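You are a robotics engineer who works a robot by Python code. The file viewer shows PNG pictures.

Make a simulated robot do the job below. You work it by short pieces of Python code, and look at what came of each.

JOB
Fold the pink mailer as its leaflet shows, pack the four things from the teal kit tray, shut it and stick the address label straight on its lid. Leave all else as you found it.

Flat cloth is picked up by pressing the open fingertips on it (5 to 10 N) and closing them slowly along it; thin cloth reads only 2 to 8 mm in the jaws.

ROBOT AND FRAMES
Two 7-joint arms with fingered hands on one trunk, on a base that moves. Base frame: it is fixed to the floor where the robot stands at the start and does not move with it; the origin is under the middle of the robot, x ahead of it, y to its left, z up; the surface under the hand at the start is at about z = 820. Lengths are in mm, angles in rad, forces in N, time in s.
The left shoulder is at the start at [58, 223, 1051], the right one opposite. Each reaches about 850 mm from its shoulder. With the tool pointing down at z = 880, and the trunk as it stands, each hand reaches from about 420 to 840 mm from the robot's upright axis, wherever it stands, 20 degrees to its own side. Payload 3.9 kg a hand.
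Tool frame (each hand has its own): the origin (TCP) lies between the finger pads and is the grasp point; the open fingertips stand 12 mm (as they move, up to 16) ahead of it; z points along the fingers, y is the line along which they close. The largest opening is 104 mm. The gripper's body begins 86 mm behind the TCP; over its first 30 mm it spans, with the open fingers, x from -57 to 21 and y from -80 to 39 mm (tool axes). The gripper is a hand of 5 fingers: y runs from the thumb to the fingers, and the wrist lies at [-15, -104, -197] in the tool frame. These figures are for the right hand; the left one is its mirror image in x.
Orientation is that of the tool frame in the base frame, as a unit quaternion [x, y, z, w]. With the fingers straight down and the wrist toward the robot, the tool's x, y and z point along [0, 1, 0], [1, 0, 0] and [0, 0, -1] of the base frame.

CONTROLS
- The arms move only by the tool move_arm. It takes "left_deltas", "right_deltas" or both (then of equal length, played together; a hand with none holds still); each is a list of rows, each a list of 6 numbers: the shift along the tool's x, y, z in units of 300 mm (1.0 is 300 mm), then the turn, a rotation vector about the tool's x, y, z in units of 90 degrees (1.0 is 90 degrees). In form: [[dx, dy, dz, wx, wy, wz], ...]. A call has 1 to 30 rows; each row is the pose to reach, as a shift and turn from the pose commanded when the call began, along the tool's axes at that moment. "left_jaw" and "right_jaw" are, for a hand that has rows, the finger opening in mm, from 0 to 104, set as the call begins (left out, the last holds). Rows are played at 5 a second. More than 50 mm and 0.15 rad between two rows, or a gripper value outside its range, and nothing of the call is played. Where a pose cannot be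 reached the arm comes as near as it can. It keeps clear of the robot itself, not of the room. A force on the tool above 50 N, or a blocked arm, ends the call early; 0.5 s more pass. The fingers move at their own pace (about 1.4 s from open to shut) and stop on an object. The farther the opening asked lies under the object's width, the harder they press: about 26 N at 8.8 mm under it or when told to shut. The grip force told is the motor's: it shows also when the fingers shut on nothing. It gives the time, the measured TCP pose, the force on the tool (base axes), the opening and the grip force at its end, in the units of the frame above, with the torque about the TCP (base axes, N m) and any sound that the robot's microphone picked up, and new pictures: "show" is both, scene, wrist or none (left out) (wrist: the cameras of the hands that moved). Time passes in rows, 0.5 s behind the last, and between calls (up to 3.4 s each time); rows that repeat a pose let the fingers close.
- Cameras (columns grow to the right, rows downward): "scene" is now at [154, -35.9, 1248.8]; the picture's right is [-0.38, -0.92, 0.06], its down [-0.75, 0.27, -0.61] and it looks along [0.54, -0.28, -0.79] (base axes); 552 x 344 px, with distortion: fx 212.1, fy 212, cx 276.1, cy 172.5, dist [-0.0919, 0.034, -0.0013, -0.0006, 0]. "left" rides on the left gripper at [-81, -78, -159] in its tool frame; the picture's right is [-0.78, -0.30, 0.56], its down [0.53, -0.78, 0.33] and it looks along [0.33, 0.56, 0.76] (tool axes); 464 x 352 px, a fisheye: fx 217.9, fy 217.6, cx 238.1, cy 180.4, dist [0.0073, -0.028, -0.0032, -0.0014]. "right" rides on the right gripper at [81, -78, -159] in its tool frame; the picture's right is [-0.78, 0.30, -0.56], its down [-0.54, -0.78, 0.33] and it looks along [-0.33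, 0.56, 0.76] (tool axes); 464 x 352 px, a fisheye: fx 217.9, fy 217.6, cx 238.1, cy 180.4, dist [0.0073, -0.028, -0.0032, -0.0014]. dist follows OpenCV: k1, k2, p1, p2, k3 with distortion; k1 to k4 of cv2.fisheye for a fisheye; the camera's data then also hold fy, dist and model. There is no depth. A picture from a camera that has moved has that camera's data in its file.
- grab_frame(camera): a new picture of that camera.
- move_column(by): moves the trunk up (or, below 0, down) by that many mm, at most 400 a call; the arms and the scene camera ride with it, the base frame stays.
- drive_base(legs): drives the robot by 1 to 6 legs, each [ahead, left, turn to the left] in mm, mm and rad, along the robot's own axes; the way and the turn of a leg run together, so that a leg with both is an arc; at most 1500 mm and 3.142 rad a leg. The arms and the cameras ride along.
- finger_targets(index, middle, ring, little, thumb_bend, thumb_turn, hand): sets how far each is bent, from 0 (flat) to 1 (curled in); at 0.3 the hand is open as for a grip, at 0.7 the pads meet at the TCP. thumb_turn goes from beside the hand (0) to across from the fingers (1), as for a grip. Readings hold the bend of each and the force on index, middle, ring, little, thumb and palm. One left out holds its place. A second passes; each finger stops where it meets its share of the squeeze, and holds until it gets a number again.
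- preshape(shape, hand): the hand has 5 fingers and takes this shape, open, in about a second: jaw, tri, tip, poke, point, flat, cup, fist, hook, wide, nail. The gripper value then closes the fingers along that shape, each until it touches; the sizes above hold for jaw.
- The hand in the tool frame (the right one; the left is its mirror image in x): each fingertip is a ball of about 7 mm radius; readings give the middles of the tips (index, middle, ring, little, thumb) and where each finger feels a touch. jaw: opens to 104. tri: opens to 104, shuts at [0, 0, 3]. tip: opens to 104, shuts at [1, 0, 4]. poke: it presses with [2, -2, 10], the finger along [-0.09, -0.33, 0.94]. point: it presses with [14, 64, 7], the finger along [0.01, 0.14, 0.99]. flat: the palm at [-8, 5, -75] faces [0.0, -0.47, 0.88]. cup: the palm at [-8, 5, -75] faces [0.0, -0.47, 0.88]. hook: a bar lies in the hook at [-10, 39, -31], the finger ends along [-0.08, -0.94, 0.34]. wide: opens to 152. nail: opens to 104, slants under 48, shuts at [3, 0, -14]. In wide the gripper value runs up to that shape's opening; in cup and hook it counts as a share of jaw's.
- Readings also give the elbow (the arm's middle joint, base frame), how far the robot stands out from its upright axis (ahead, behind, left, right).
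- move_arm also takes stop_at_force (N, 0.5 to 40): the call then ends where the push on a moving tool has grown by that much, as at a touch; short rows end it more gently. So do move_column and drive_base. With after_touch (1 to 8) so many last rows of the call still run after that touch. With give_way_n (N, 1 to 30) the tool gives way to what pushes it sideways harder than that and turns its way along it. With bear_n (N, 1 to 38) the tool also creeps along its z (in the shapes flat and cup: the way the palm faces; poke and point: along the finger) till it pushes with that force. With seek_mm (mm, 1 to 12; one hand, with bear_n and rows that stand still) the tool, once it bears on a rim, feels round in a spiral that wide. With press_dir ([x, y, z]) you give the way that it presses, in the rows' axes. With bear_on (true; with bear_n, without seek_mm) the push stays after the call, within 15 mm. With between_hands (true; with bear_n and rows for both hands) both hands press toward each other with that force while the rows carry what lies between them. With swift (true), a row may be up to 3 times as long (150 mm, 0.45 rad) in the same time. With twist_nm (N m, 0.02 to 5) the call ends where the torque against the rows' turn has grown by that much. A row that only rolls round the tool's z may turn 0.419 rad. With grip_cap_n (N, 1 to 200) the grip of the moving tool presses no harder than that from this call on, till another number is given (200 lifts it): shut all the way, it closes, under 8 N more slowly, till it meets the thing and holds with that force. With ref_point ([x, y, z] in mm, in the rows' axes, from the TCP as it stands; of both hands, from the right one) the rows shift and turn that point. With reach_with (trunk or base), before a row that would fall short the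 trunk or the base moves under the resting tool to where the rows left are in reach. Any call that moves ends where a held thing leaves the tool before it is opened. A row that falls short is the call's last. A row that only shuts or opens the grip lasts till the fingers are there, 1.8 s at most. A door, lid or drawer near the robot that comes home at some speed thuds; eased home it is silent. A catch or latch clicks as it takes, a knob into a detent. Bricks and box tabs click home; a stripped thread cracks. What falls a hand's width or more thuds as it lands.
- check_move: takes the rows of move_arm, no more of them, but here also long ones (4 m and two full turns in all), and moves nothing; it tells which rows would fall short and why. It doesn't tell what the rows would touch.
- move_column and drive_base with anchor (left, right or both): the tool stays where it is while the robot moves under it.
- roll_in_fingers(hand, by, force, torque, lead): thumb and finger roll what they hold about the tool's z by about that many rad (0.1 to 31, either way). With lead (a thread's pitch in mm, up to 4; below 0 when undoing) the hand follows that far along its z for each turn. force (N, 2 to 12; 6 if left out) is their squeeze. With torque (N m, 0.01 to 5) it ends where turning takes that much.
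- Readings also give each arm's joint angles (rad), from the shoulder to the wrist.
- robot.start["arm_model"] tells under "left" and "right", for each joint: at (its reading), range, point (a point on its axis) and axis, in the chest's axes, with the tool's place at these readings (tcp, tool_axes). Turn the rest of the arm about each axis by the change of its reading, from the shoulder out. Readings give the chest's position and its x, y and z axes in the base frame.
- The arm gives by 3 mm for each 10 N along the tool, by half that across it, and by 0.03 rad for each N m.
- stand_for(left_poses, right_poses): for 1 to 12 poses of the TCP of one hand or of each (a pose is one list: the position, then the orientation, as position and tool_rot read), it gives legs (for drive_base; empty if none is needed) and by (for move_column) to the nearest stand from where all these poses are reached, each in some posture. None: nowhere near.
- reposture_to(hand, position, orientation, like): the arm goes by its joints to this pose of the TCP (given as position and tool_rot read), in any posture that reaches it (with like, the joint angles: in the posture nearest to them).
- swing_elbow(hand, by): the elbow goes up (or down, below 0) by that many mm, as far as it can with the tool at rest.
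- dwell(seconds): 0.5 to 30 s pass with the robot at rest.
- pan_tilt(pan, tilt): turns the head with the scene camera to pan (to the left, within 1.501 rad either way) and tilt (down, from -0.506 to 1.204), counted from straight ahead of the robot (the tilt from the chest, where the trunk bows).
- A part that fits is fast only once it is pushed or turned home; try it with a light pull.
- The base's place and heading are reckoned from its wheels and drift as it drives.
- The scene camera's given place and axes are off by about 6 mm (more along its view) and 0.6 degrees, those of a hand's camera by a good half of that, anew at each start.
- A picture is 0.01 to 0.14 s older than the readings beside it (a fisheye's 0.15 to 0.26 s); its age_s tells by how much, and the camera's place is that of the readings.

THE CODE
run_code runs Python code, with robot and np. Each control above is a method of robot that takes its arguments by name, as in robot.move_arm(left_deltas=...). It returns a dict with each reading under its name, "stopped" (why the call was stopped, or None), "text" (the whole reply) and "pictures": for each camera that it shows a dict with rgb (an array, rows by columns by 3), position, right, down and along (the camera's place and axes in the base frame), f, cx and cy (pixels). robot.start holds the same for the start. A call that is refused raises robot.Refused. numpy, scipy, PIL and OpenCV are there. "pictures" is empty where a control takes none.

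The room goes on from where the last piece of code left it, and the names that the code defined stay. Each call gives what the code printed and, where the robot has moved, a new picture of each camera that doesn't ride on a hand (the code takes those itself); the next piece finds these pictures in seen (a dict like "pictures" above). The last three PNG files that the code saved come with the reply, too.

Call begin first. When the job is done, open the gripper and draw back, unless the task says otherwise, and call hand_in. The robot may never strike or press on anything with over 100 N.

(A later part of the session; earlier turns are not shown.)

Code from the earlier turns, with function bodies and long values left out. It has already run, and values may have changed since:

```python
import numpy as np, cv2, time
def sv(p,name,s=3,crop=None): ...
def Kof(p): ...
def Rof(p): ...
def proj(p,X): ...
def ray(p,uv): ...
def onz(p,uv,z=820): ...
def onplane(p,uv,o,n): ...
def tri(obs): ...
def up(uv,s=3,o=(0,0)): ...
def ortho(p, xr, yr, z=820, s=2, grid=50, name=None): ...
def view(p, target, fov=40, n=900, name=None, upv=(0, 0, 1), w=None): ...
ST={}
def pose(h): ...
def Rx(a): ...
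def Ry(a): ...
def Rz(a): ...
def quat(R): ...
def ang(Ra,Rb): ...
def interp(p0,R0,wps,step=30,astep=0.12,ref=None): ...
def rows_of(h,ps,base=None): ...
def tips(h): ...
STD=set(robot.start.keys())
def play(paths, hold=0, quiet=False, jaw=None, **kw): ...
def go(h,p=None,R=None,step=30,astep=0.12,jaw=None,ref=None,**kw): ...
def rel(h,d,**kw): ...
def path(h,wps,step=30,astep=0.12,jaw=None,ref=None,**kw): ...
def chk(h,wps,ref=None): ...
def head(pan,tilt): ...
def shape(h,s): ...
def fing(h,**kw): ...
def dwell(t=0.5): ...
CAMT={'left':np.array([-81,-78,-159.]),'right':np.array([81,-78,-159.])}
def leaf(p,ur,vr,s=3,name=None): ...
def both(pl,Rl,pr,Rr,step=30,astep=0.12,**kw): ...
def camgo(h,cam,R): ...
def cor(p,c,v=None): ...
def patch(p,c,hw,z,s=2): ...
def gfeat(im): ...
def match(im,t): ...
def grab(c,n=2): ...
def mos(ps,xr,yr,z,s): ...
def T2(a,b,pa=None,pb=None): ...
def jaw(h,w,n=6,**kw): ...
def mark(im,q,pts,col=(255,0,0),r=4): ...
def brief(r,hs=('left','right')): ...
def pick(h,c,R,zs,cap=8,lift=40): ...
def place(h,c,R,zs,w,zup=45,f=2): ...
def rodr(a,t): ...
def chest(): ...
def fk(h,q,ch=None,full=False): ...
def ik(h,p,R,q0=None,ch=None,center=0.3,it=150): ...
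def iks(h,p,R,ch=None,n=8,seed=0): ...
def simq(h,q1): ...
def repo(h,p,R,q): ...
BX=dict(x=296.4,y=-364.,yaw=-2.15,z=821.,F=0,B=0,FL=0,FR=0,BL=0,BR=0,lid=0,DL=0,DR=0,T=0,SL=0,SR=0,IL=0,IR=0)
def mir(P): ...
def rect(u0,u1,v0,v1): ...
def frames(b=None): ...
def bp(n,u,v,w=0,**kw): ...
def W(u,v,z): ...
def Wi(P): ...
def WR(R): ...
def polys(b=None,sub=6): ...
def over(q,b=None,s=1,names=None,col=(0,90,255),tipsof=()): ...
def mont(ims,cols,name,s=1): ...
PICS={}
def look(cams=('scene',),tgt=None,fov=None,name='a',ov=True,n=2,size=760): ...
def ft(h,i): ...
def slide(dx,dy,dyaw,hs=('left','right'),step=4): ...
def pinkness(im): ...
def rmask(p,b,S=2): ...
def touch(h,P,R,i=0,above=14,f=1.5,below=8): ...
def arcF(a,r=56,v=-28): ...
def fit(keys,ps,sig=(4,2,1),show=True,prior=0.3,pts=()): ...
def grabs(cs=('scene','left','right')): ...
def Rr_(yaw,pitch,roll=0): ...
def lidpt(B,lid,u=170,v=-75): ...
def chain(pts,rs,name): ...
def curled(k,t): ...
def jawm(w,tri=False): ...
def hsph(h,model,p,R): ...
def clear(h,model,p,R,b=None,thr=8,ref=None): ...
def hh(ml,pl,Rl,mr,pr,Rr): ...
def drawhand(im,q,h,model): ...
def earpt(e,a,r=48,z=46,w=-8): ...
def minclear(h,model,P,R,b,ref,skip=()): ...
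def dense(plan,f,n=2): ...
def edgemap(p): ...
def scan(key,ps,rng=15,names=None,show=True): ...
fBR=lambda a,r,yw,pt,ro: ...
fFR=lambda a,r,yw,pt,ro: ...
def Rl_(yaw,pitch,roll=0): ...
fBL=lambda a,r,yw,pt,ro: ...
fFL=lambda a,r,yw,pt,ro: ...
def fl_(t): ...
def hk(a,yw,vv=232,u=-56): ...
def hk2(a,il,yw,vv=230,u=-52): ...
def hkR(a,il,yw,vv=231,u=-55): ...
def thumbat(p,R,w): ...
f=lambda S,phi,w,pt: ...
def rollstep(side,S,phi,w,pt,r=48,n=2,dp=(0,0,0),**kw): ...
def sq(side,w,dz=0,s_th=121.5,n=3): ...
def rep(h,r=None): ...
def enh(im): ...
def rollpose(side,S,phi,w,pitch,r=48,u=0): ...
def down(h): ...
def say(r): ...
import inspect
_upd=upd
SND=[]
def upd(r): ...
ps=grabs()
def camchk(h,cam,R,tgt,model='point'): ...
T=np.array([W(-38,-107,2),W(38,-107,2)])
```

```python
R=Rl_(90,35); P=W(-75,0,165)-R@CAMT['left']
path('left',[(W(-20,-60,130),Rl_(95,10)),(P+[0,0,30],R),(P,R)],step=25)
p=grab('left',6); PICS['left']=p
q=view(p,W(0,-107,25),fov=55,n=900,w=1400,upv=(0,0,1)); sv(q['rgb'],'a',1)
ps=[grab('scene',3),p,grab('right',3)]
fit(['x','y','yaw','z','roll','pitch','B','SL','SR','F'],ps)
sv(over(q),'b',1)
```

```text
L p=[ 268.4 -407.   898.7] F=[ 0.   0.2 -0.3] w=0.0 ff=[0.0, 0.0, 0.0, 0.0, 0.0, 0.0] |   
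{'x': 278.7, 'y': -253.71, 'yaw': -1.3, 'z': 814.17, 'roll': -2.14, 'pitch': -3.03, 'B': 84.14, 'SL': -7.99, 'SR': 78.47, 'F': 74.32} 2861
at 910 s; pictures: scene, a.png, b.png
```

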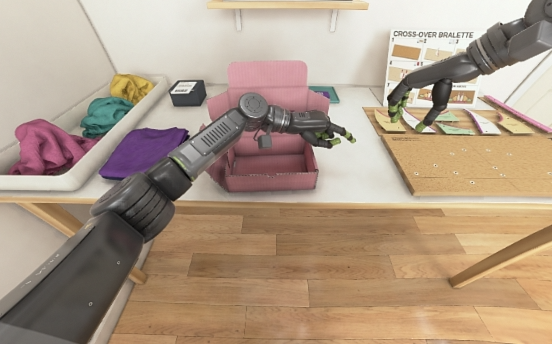

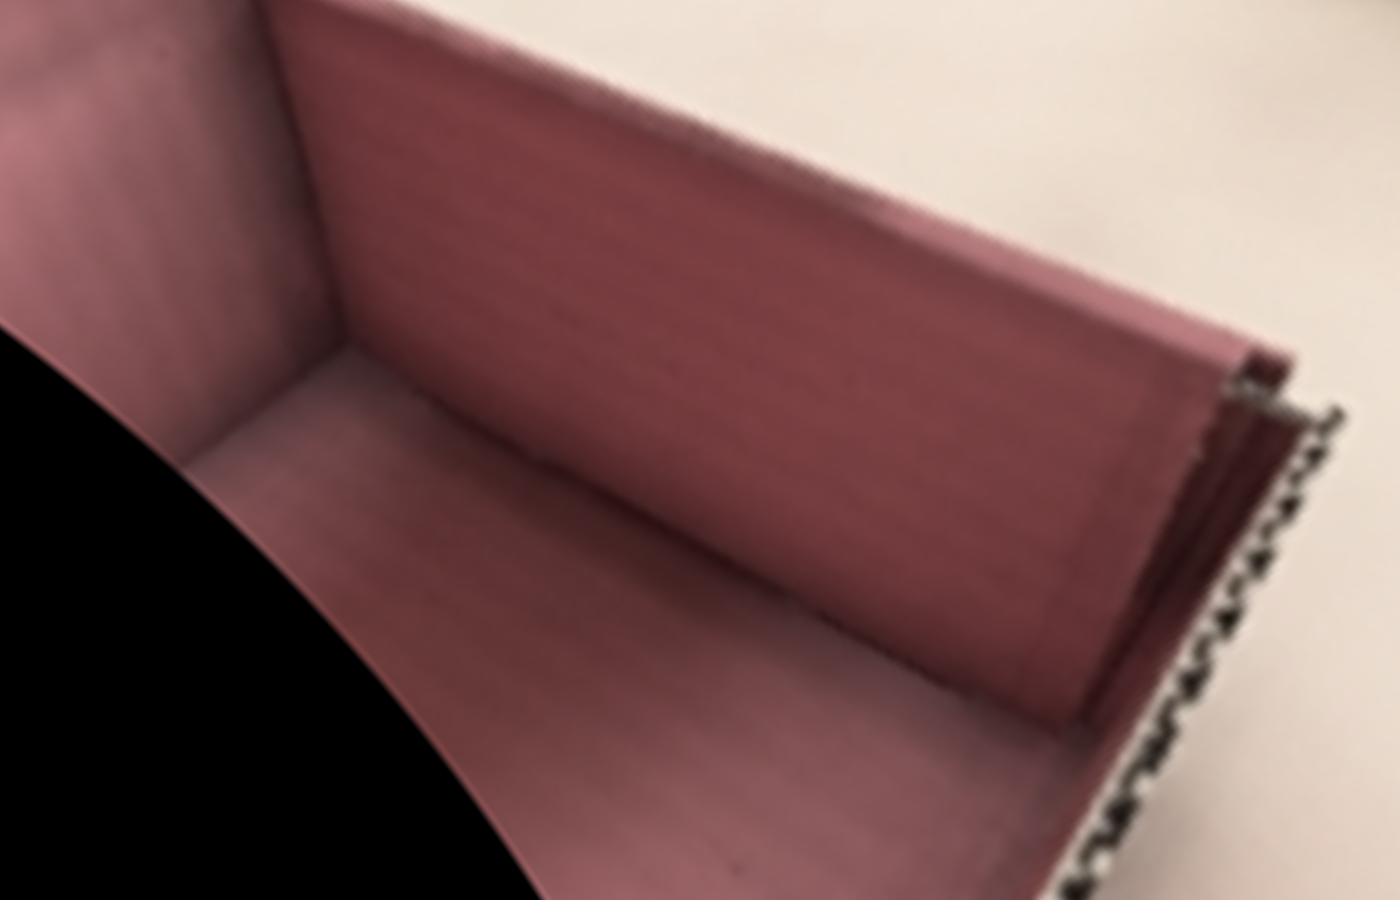

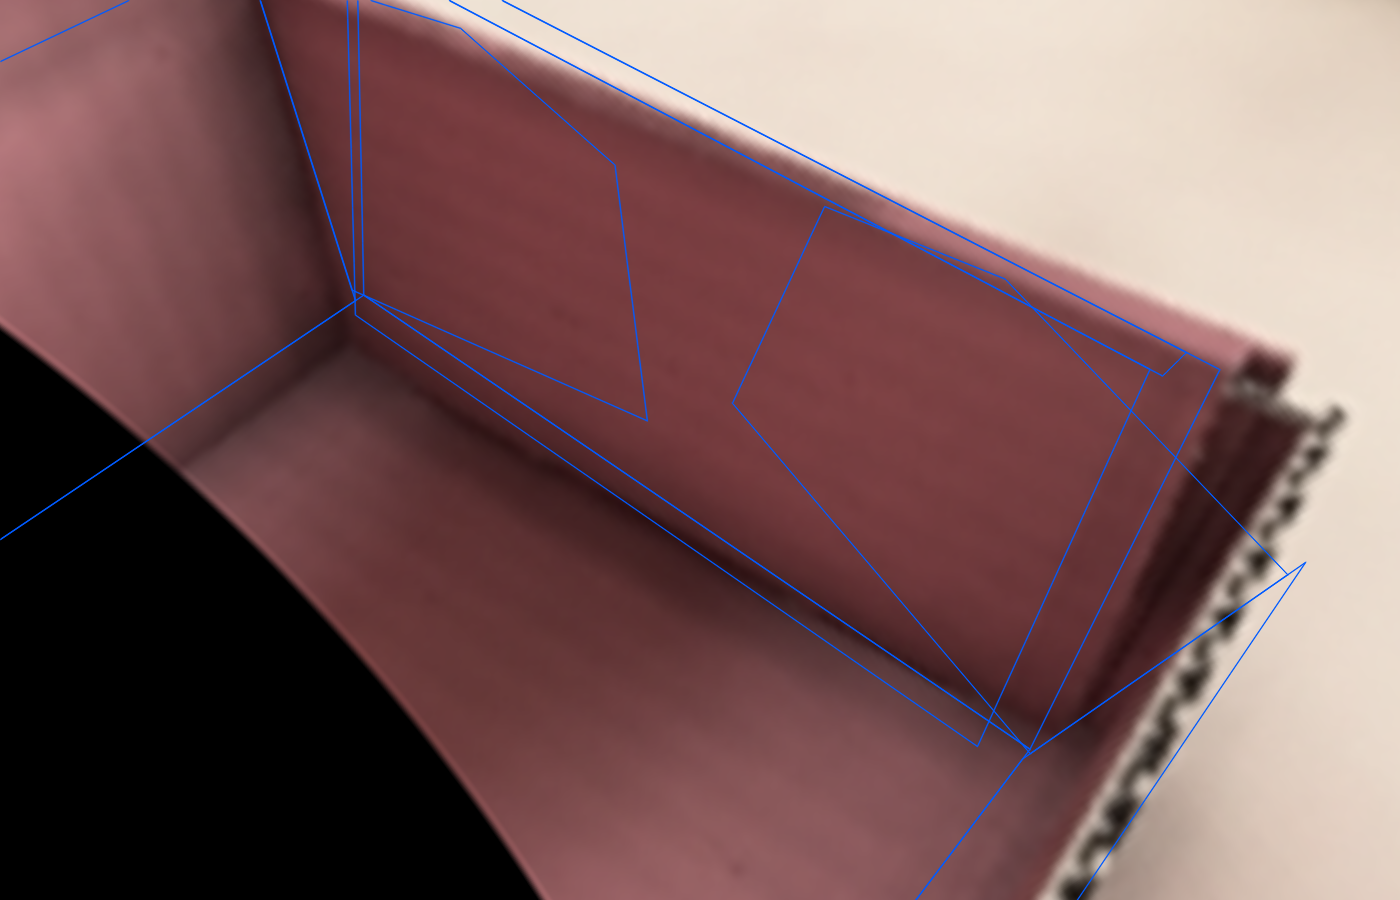

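```python
BX.update(x=254.5,y=-251.5,yaw=2.8,z=821.5,roll=0,pitch=0,B=84,SL=62,SR=89,F=86,FR=88,BR=88)
_gf=robot.grab_frame
def _grab(c,n=1):
    ps=[]
    for i in range(n):
        r=robot.grab_frame(camera=c); ps.append(r['pictures'][c])
        for l in r.get('text','').split('\n'):
            if any(k in l.lower() for k in ('click','thud','sound','crack','heard')): print('   SOUND',l); SND.append((ST['clock'],l))
    p=dict(ps[-1])
    if n>1: p['rgb']=np.mean([q['rgb'].astype(float) for q in ps],0).round().astype(np.uint8)
    return p
p,R=pose('left')
wps=[(p+[-20,0,50],R),(W(-60,0,190),Rl_(80,10)),(W(-60,190,200),Rl_(70,0))]
for P,R_ in wps: print(clear('left','point',P,R_,thr=25))
path('left',wps,step=35)
shape('left','jaw')
go('right',W(-70,-200,150),Rr_(40,0))
ps=grabs()
fit(['x','y','yaw','B','SL','F','DR','DL','T','lid'],ps)
look(('left','right','scene'),ov=True)
```

```text
L p=[ 182.3  -62.1 1019.4] F=[-0.1 -0.6  0.3] w=0.0 ff=[0.0, 0.1, 0.0, 0.0, 0.0, 0.0] |   
R p=[ 197.5 -455.3  970.3] F=[-0.1  0.2 -0.3] w=35.4 ff=[0.0, 0.1, 0.0, 0.0, 0.0, 0.0] |   
{'x': 258.04, 'y': -253.75, 'yaw': 3.19, 'B': 85.13, 'SL': 61.79, 'F': 98.31, 'DR': 12.17, 'DL': -2.48, 'T': -5.44, 'lid': -1.54} 703
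at 920 s; pictures: scene, a.png
```

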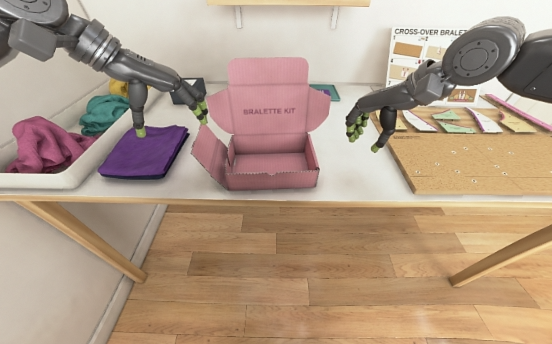

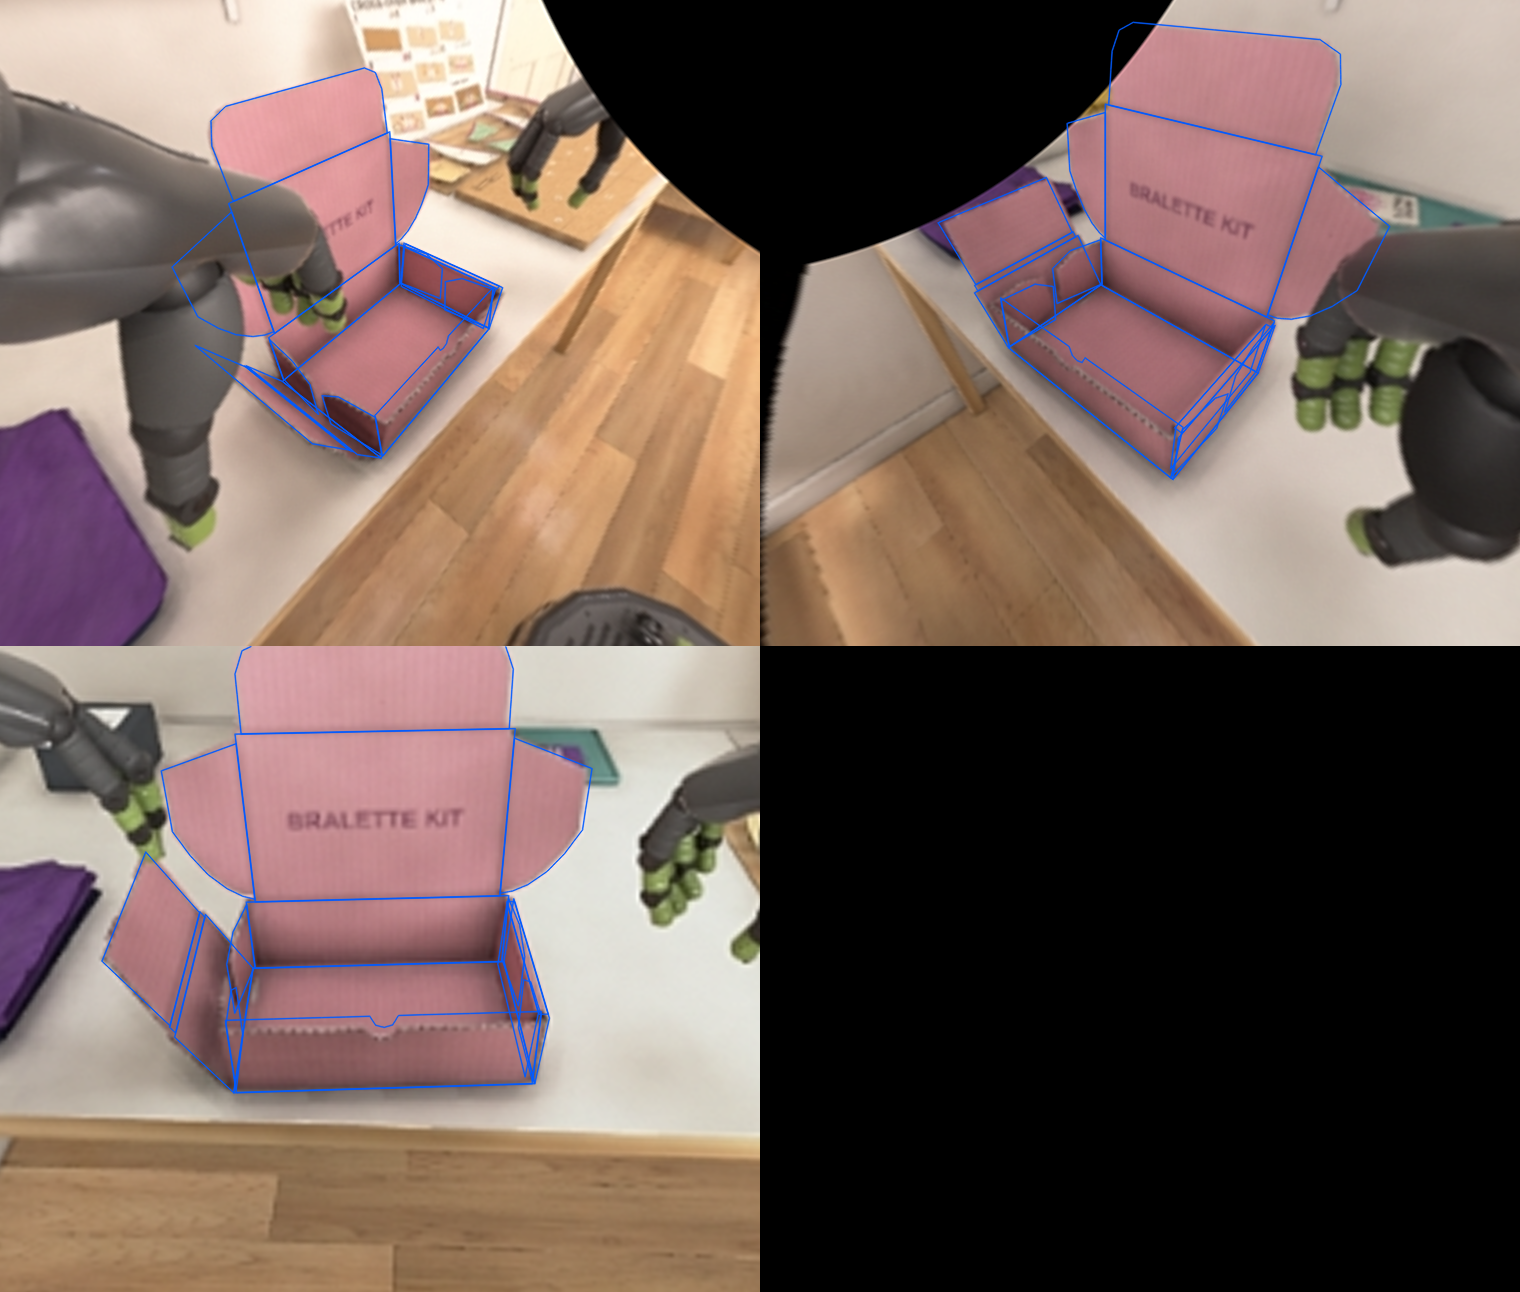

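```python
BX['F']=86
scan('F',ps,10,names=['F']); scan('FL',ps); scan('BL',ps)
print(BX)
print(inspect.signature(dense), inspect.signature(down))
plan=[(62,0,104,25),(70,5,104,25),(80,12,104,25),(90,20,104,25),(90,45,104,25),(90,70,104,25)]
for S,phi,w,pt in plan+[(90,76,90,26),(90,82,75,27),(90,88,62,27),(90,95,56,25),(90,105,54,20),(90,113,51,16),(90,120,48,12),(90,128,44,8),(90,136,40,4),(90,144,35,1)]:
    P,R=rollpose('L',S,phi,w,pt)
    print(S,phi,np.round(Wi(P)),clear('left',jawm(w),P,R,b=dict(SL=S,IL=phi),thr=4),np.round(ik('left',P,R)[1:],2))
Ph=W(-50,-30,13); Rh=Rr_(8,0)
print(clear('right',jawm(104),Ph,Rh),ik('right',Ph,Rh)[1:])
P,R=rollpose('L',90,120,48,12); print(hh(jawm(48),P,R,jawm(104),Ph,Rh))
P,R=rollpose('L',90,70,104,25); print(hh(jawm(104),P,R,jawm(104),Ph,Rh))
```

```text
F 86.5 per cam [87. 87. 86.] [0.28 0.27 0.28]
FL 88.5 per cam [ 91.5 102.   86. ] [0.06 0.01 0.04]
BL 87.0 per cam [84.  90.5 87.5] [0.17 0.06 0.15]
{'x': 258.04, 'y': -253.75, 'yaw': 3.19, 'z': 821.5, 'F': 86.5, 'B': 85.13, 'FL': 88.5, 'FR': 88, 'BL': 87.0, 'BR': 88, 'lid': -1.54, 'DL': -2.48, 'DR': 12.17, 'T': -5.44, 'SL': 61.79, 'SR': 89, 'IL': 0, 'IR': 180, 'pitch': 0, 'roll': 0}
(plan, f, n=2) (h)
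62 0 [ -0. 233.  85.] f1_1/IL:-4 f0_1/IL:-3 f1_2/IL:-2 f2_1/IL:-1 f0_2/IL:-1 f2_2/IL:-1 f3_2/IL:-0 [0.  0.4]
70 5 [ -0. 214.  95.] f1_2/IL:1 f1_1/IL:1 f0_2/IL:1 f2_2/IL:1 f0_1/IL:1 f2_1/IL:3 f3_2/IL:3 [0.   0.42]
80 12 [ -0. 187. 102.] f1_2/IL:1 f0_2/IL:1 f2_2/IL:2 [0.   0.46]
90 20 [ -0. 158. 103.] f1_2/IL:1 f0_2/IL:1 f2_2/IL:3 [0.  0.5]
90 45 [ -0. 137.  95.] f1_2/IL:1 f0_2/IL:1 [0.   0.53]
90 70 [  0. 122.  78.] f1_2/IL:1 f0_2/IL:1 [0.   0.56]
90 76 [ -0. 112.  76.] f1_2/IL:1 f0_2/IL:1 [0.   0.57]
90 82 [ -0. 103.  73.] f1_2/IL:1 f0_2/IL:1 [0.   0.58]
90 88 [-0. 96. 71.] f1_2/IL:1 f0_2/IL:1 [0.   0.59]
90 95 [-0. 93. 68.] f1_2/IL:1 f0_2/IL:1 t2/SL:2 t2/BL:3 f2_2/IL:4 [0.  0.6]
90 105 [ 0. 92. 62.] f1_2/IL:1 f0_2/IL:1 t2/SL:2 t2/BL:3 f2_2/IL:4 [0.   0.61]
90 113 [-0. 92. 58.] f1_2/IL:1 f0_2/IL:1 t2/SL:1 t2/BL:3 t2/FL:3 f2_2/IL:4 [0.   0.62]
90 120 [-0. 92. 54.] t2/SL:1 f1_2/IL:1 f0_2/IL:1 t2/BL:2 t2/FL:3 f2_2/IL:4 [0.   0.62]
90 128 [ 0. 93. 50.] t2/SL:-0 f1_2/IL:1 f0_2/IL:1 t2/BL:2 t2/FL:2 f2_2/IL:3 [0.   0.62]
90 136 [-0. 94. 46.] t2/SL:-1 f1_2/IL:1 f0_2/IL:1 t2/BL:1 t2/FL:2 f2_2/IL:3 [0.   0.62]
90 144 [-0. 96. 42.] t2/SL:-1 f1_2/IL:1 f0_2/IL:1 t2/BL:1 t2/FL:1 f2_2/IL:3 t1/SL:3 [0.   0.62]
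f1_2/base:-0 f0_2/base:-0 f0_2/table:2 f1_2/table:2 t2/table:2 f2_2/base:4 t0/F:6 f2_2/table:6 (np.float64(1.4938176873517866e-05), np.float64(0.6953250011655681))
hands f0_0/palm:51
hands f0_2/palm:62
at 920 s; pictures: none, as the robot has not moved
```

```python
jaw('right',104,6)
Ph=W(-50,-30,13); Rh=Rr_(8,0)
wps=[(W(-55,-80,130),Rr_(20,0)),(Ph+[0,0,90],Rh),(Ph+[0,0,10],Rh)]
for P,R in wps: print('R',clear('right',jawm(104),P,R,thr=10))
P0,R0=rollpose('L',62,0,104,25); Pa=P0+WR(np.eye(3))@np.array([0,22,0])
wl=[(Pa+[0,0,100],R0),(Pa,R0)]
for P,R in wl: print('L',clear('left',jawm(104),P,R,thr=15))
path('right',wps,step=25)
r=go('right',Ph,Rh,step=2,stop_at_force=3)
r=play({'right':[pose('right')]*8},bear_n=16,bear_on=True)
path('left',wl,step=25)
look(('left','right','scene'),ov=True)
```

```text
R 
R 
R f1_2/base:10 f0_2/base:10
L 
L t2/table:14
R p=[ 210.7 -286.6  842. ] F=[-0.5  0.3  0. ] w=103.1 ff=[0.1, 0.0, 0.0, 0.0, 0.1, 0.0] |   
R p=[ 209.2 -285.7  834.3] F=[ 0.5  0.3 -0.1] w=103.2 ff=[0.1, 0.9, 0.0, 0.0, 0.0, 0.0] |  STOP stopped in row 5 (right hand): the force on the tool changed by as muc ['right_touch: [-, [-9.2, 61.4, 11.4], -, -, -]']
R p=[ 208.8 -283.6  832.5] F=[-5.4 -1.3 16.1] w=103.2 ff=[0.0, 16.0, 0.0, 0.1, 0.0, 0.1] |   ['left_mean force: [-0.03, 0.17, -0.19]', 'right_mean force: [-3.91, -0.63, 13.43]', 'right_still pressing with: 16', 'right_touch: [-, [-9.9, 60.0, 11.7], -, -, -]']
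L p=[242.9   2.6 905.2] F=[-0.3  0.3  0.5] w=94.6 ff=[0.0, 0.1, 0.0, 0.0, 0.0, 0.0] |   ['right_still pressing with: 16', 'right_touch: [-, [-9.9, 67.5, 10.6], -, -, [-0.5, -59.7, 7.6]]']
at 935 s; pictures: scene, a.png
```

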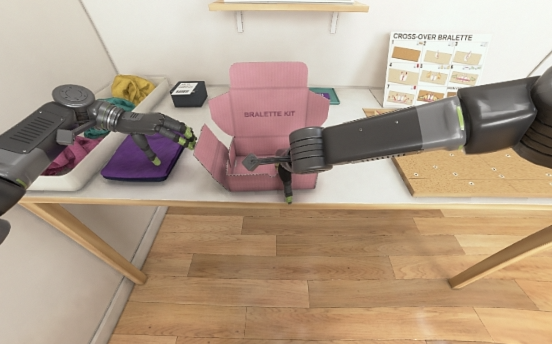

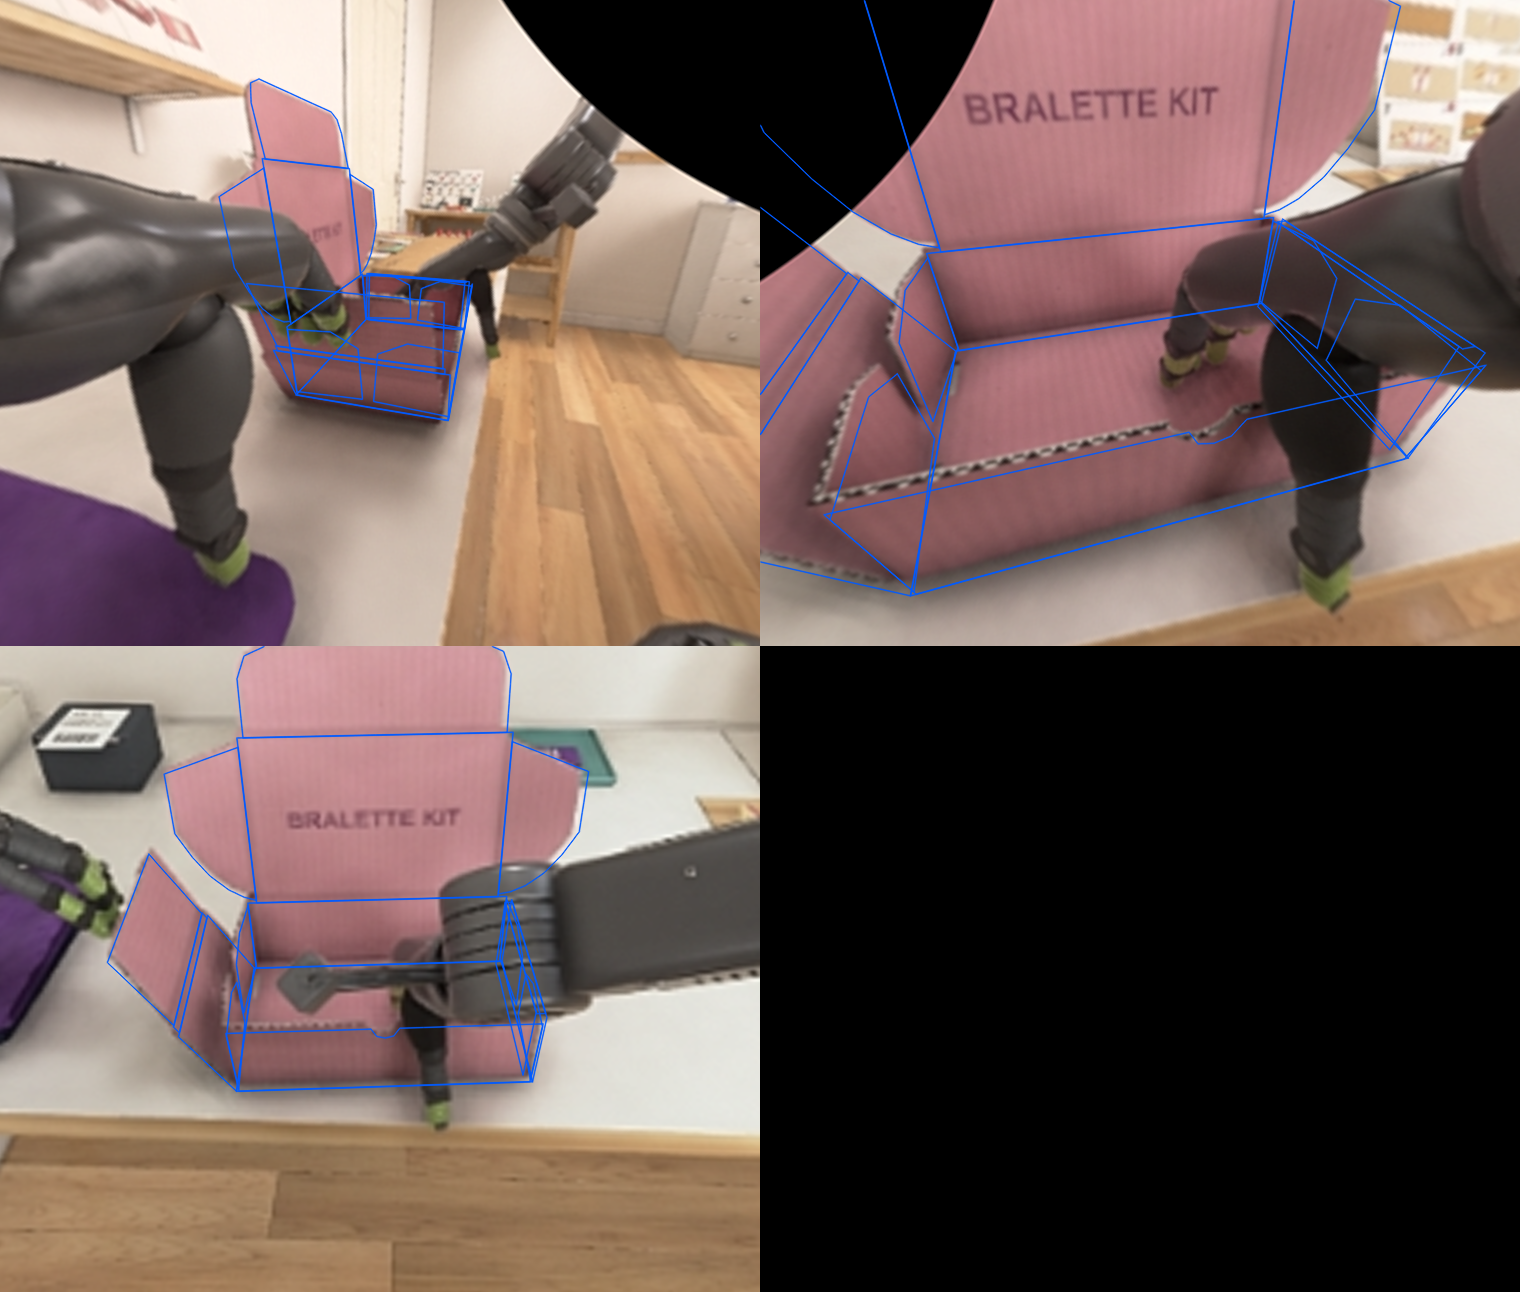

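```python
ps=[PICS[c] for c in ('scene','left','right')]
fit(['x','y','yaw','SL'],ps)
r=dwell(0.5); brief(r)
plan=[(58,0,104,25),(68,5,104,25),(80,12,104,25),(90,20,104,25),(90,45,104,25),(90,70,104,25)]
pp=[rollpose('L',*a) for a in plan]
p0,R0=pose('left')
r=play({'left':interp(p0,R0,pp,step=8)},jaw={'left':104},hold=1)
rep('left',r); rep('right')
look(('left','right','scene'),ov=False)
```

```text
{'x': 261.85, 'y': -249.94, 'yaw': 2.98, 'SL': 61.16} 415
L p=[243.2   2.4 905.5] F=[-0.4  0.4 -0.3] w=94.6 ff=[0.0, 0.0, 0.0, 0.0, 0.1, 0.0] | R p=[ 212.  -284.5  832.2] F=[-1.2 -0.5 15.5] w=101.0 ff=[0.0, 15.3, 0.0, 0.0, 0.0, 0.0] |   ['left_mean force: [0.07, 0.03, -0.02]', 'right_mean force: [-0.68, -0.43, 15.46]', 'right_still pressing with: 16', 'right_touch: [-, [-10.2, 60.0, 12.3], -, -, -]']
L p=[ 254.3 -130.7  897.8] F=[0.8 0.4 1.2] w=94.7 ff=[0.0, 1.7, 0.0, 0.0, 0.0, 0.0] |   ['left_touch: [-, [8.4, 64.2, 11.3], -, -, -]', 'right_still pressing with: 16', 'right_touch: [-, [-9.7, 61.9, 10.5], -, -, -]']
w 94.7 F [0.8 0.4 1.2] ff [0.0, 1.7, 0.0, 0.0, 0.0, 0.0] mid [  9.4  63.8 101.2] th [ -1.1 173.4  51.3] []
w 101.2 F [-4.6 -1.2 15.9] ff [0.0, 15.9, 0.0, 0.1, 0.1, 0.0] mid [  6.7 -34.4  11.7] th [-110.8  -39.9    7.7] []
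at 944 s; pictures: scene, a.png
```

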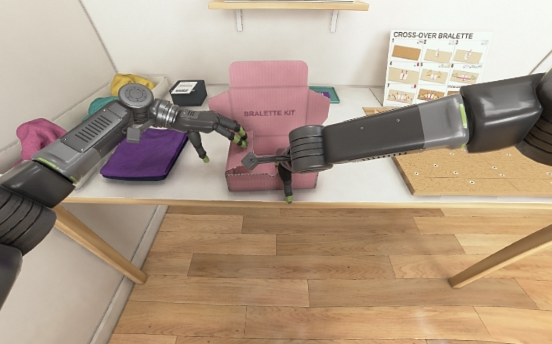

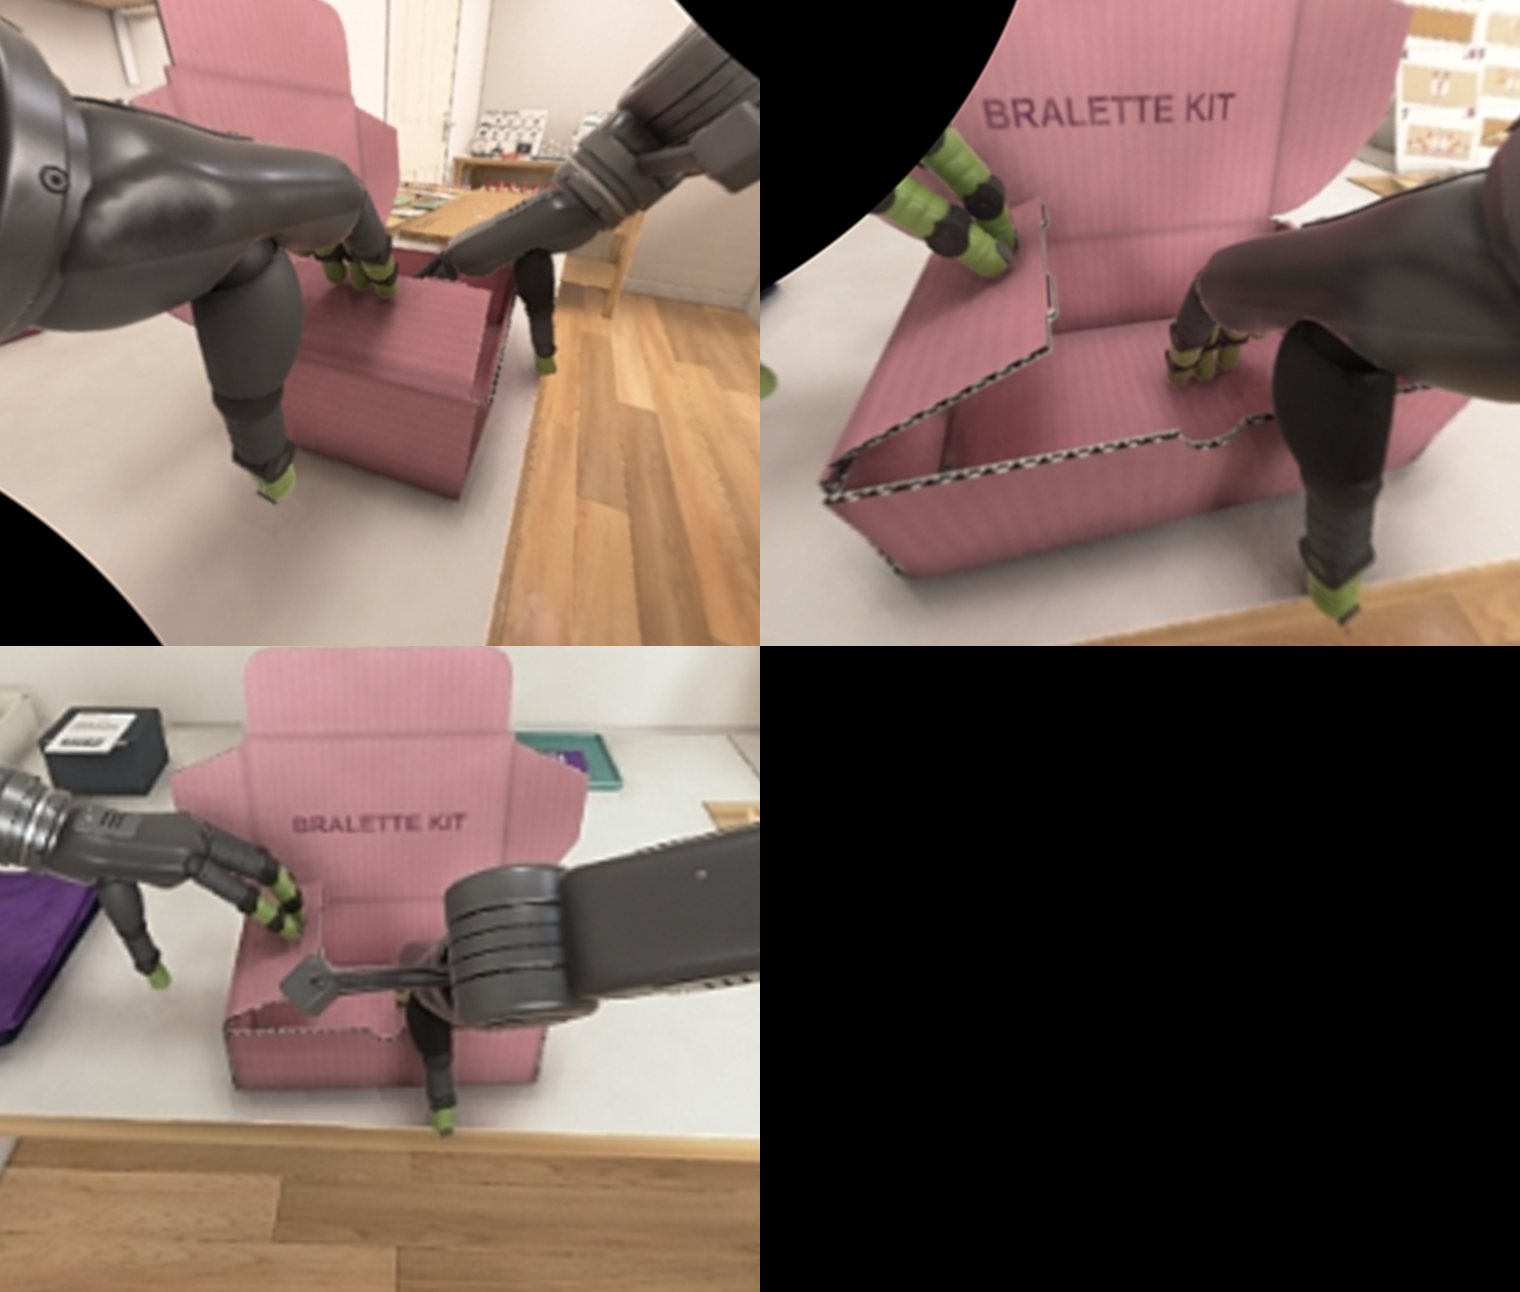

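```python
for a in [(90,76,90,26),(90,82,75,27),(90,88,62,27),(90,95,56,25),(90,105,54,20),(90,113,51,16),(90,120,48,12),(90,128,44,8),(90,136,40,4)]:
    r=rollstep('L',*a)
    if r['stopped'] or np.linalg.norm(ST['left_force'])>10: break
rep('right')
look(('left','right','scene'),tgt=W(0,80,40),ov=False)
```

```text
76 w 90.2 F [-0.9 -1.3  1.5] ff [0.0, 1.5, 0.0, 0.0, 0.0, 0.0] mid [11. 65. 95.] th [ -0. 160.  51.] []
82 w 68.1 F [-0.5  1.1  0.3] ff [0.1, 1.4, 0.0, 0.1, 0.0, 0.1] mid [13. 62. 89.] th [  1. 134.  53.] []
88 w 62.6 F [-1.5 -0.4  1.2] ff [0.1, 1.5, 0.0, 0.0, 0.1, 0.0] mid [11. 60. 84.] th [ -0. 130.  50.] []
95 w 56.8 F [0.9 0.2 1.4] ff [0.0, 1.3, 0.0, 0.0, 0.1, 0.0] mid [11. 59. 79.] th [ -0. 124.  50.] []
105 w 54.4 F [ 0.3 -0.2  1.5] ff [0.0, 1.6, 0.0, 0.1, 0.1, 0.1] mid [13. 59. 69.] th [  1. 125.  47.] []
113 w 50.8 F [ 0.9 -0.4  1.8] ff [0.1, 1.8, 0.0, 0.0, 0.0, 0.0] mid [11. 57. 62.] th [  0. 123.  45.] []
120 w 48.0 F [-1.1 -1.2  2.7] ff [0.0, 1.9, 0.1, 0.0, 0.0, 0.1] mid [10. 59. 57.] th [ -0. 123.  45.] []
128 w 41.4 F [-0.4 -0.3  2. ] ff [1.3, 0.8, 0.2, 0.1, 1.6, 0.1] mid [10. 64. 50.] th [  0. 120.  43.] []
136 w 41.2 F [-0.2 -0.1  2.2] ff [0.4, 0.4, 1.4, 0.0, 0.2, 0.0] mid [10. 65. 44.] th [  0. 122.  41.] []
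w 101.1 F [-4.  -0.1 14.9] ff [0.0, 15.4, 0.0, 0.0, 0.2, 0.0] mid [  6.7 -34.4  11.5] th [-110.8  -39.9    7.5] []
at 956 s; pictures: scene, a.png
```

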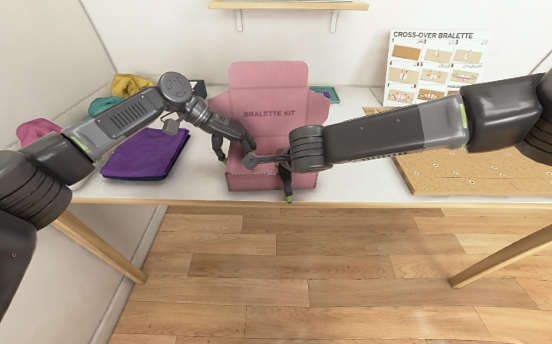

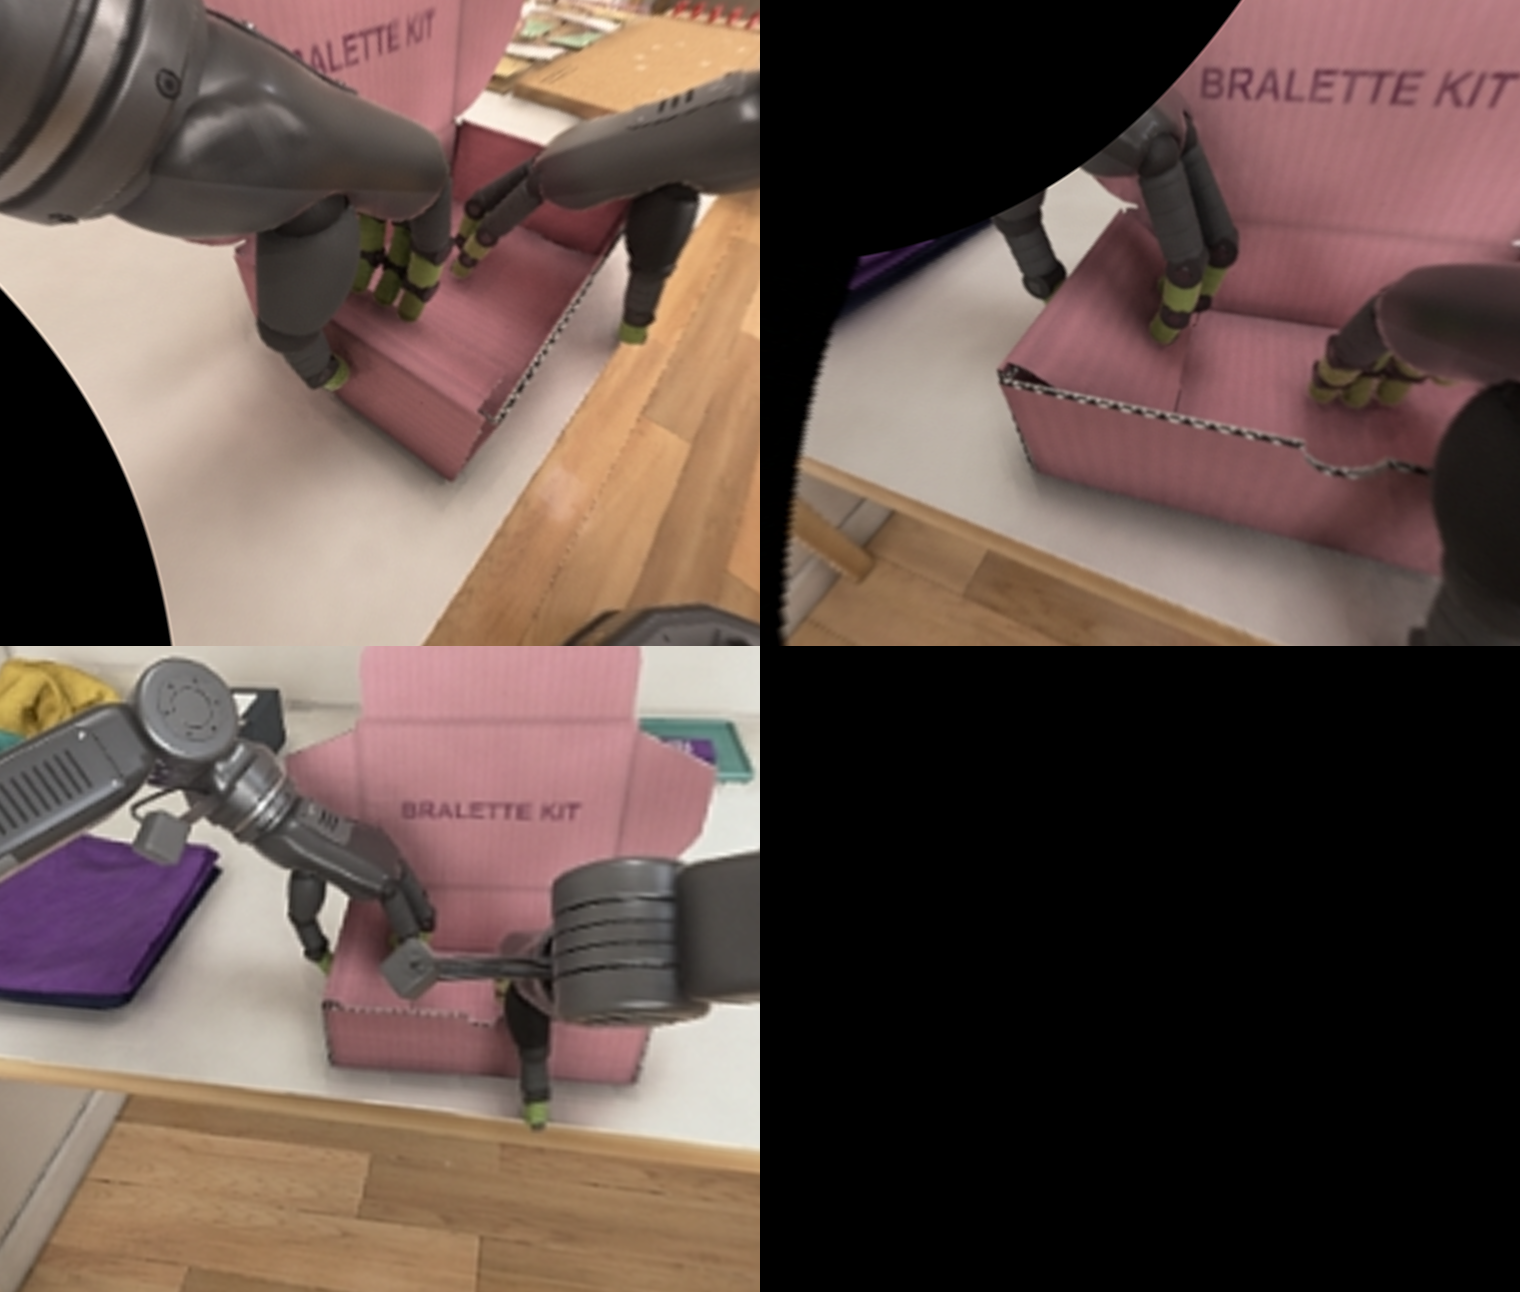

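```python
for a in [(90,144,36,0,50),(90,150,32,-3,52),(90,156,28,-4,52),(90,162,23,-5,52),(90,168,17,-6,52),(90,174,12,-6,52)]:
    r=rollstep('L',*a)
    if r['stopped'] or np.linalg.norm(ST['left_force'])>10 or ST['left_finger forces'][4]>12: break
rep('right')
look(('left','right','scene'),tgt=W(0,80,40),fov={'left':70,'right':60,'scene':40},ov=False)
```

```text
144 w 35.1 F [-1.5  1.8  3.4] ff [1.8, 0.9, 0.1, 0.0, 5.4, 0.1] mid [12. 72. 37.] th [ -1. 120.  37.] []
150 w 34.2 F [-0.3  2.3  3.5] ff [1.0, 0.8, 0.0, 0.0, 2.9, 0.0] mid [13. 70. 31.] th [  2. 119.  35.] []
156 w 29.7 F [0.1 2.6 3.4] ff [0.9, 0.2, 0.5, 0.1, 3.6, 0.1] mid [11. 78. 29.] th [  0. 119.  32.] []
162 w 25.5 F [3.  4.3 7.4] ff [3.3, 1.8, 0.5, 0.1, 9.4, 0.0] mid [10. 83. 28.] th [  0. 119.  31.] []
  off target left [ 0.4 -0.3  4.1] 0.009
168 w 23.1 F [-1.2  3.9 14.3] ff [8.5, 5.9, 2.0, 0.0, 19.4, 0.0] mid [12. 84. 28.] th [  0. 120.  31.] []
w 101.2 F [-2.8 -0.5 15.4] ff [0.0, 15.1, 0.0, 0.1, 0.0, 0.0] mid [  6.8 -34.4   9.9] th [-112.3  -40.2    6.9] []
at 961 s; pictures: scene, a.png
```

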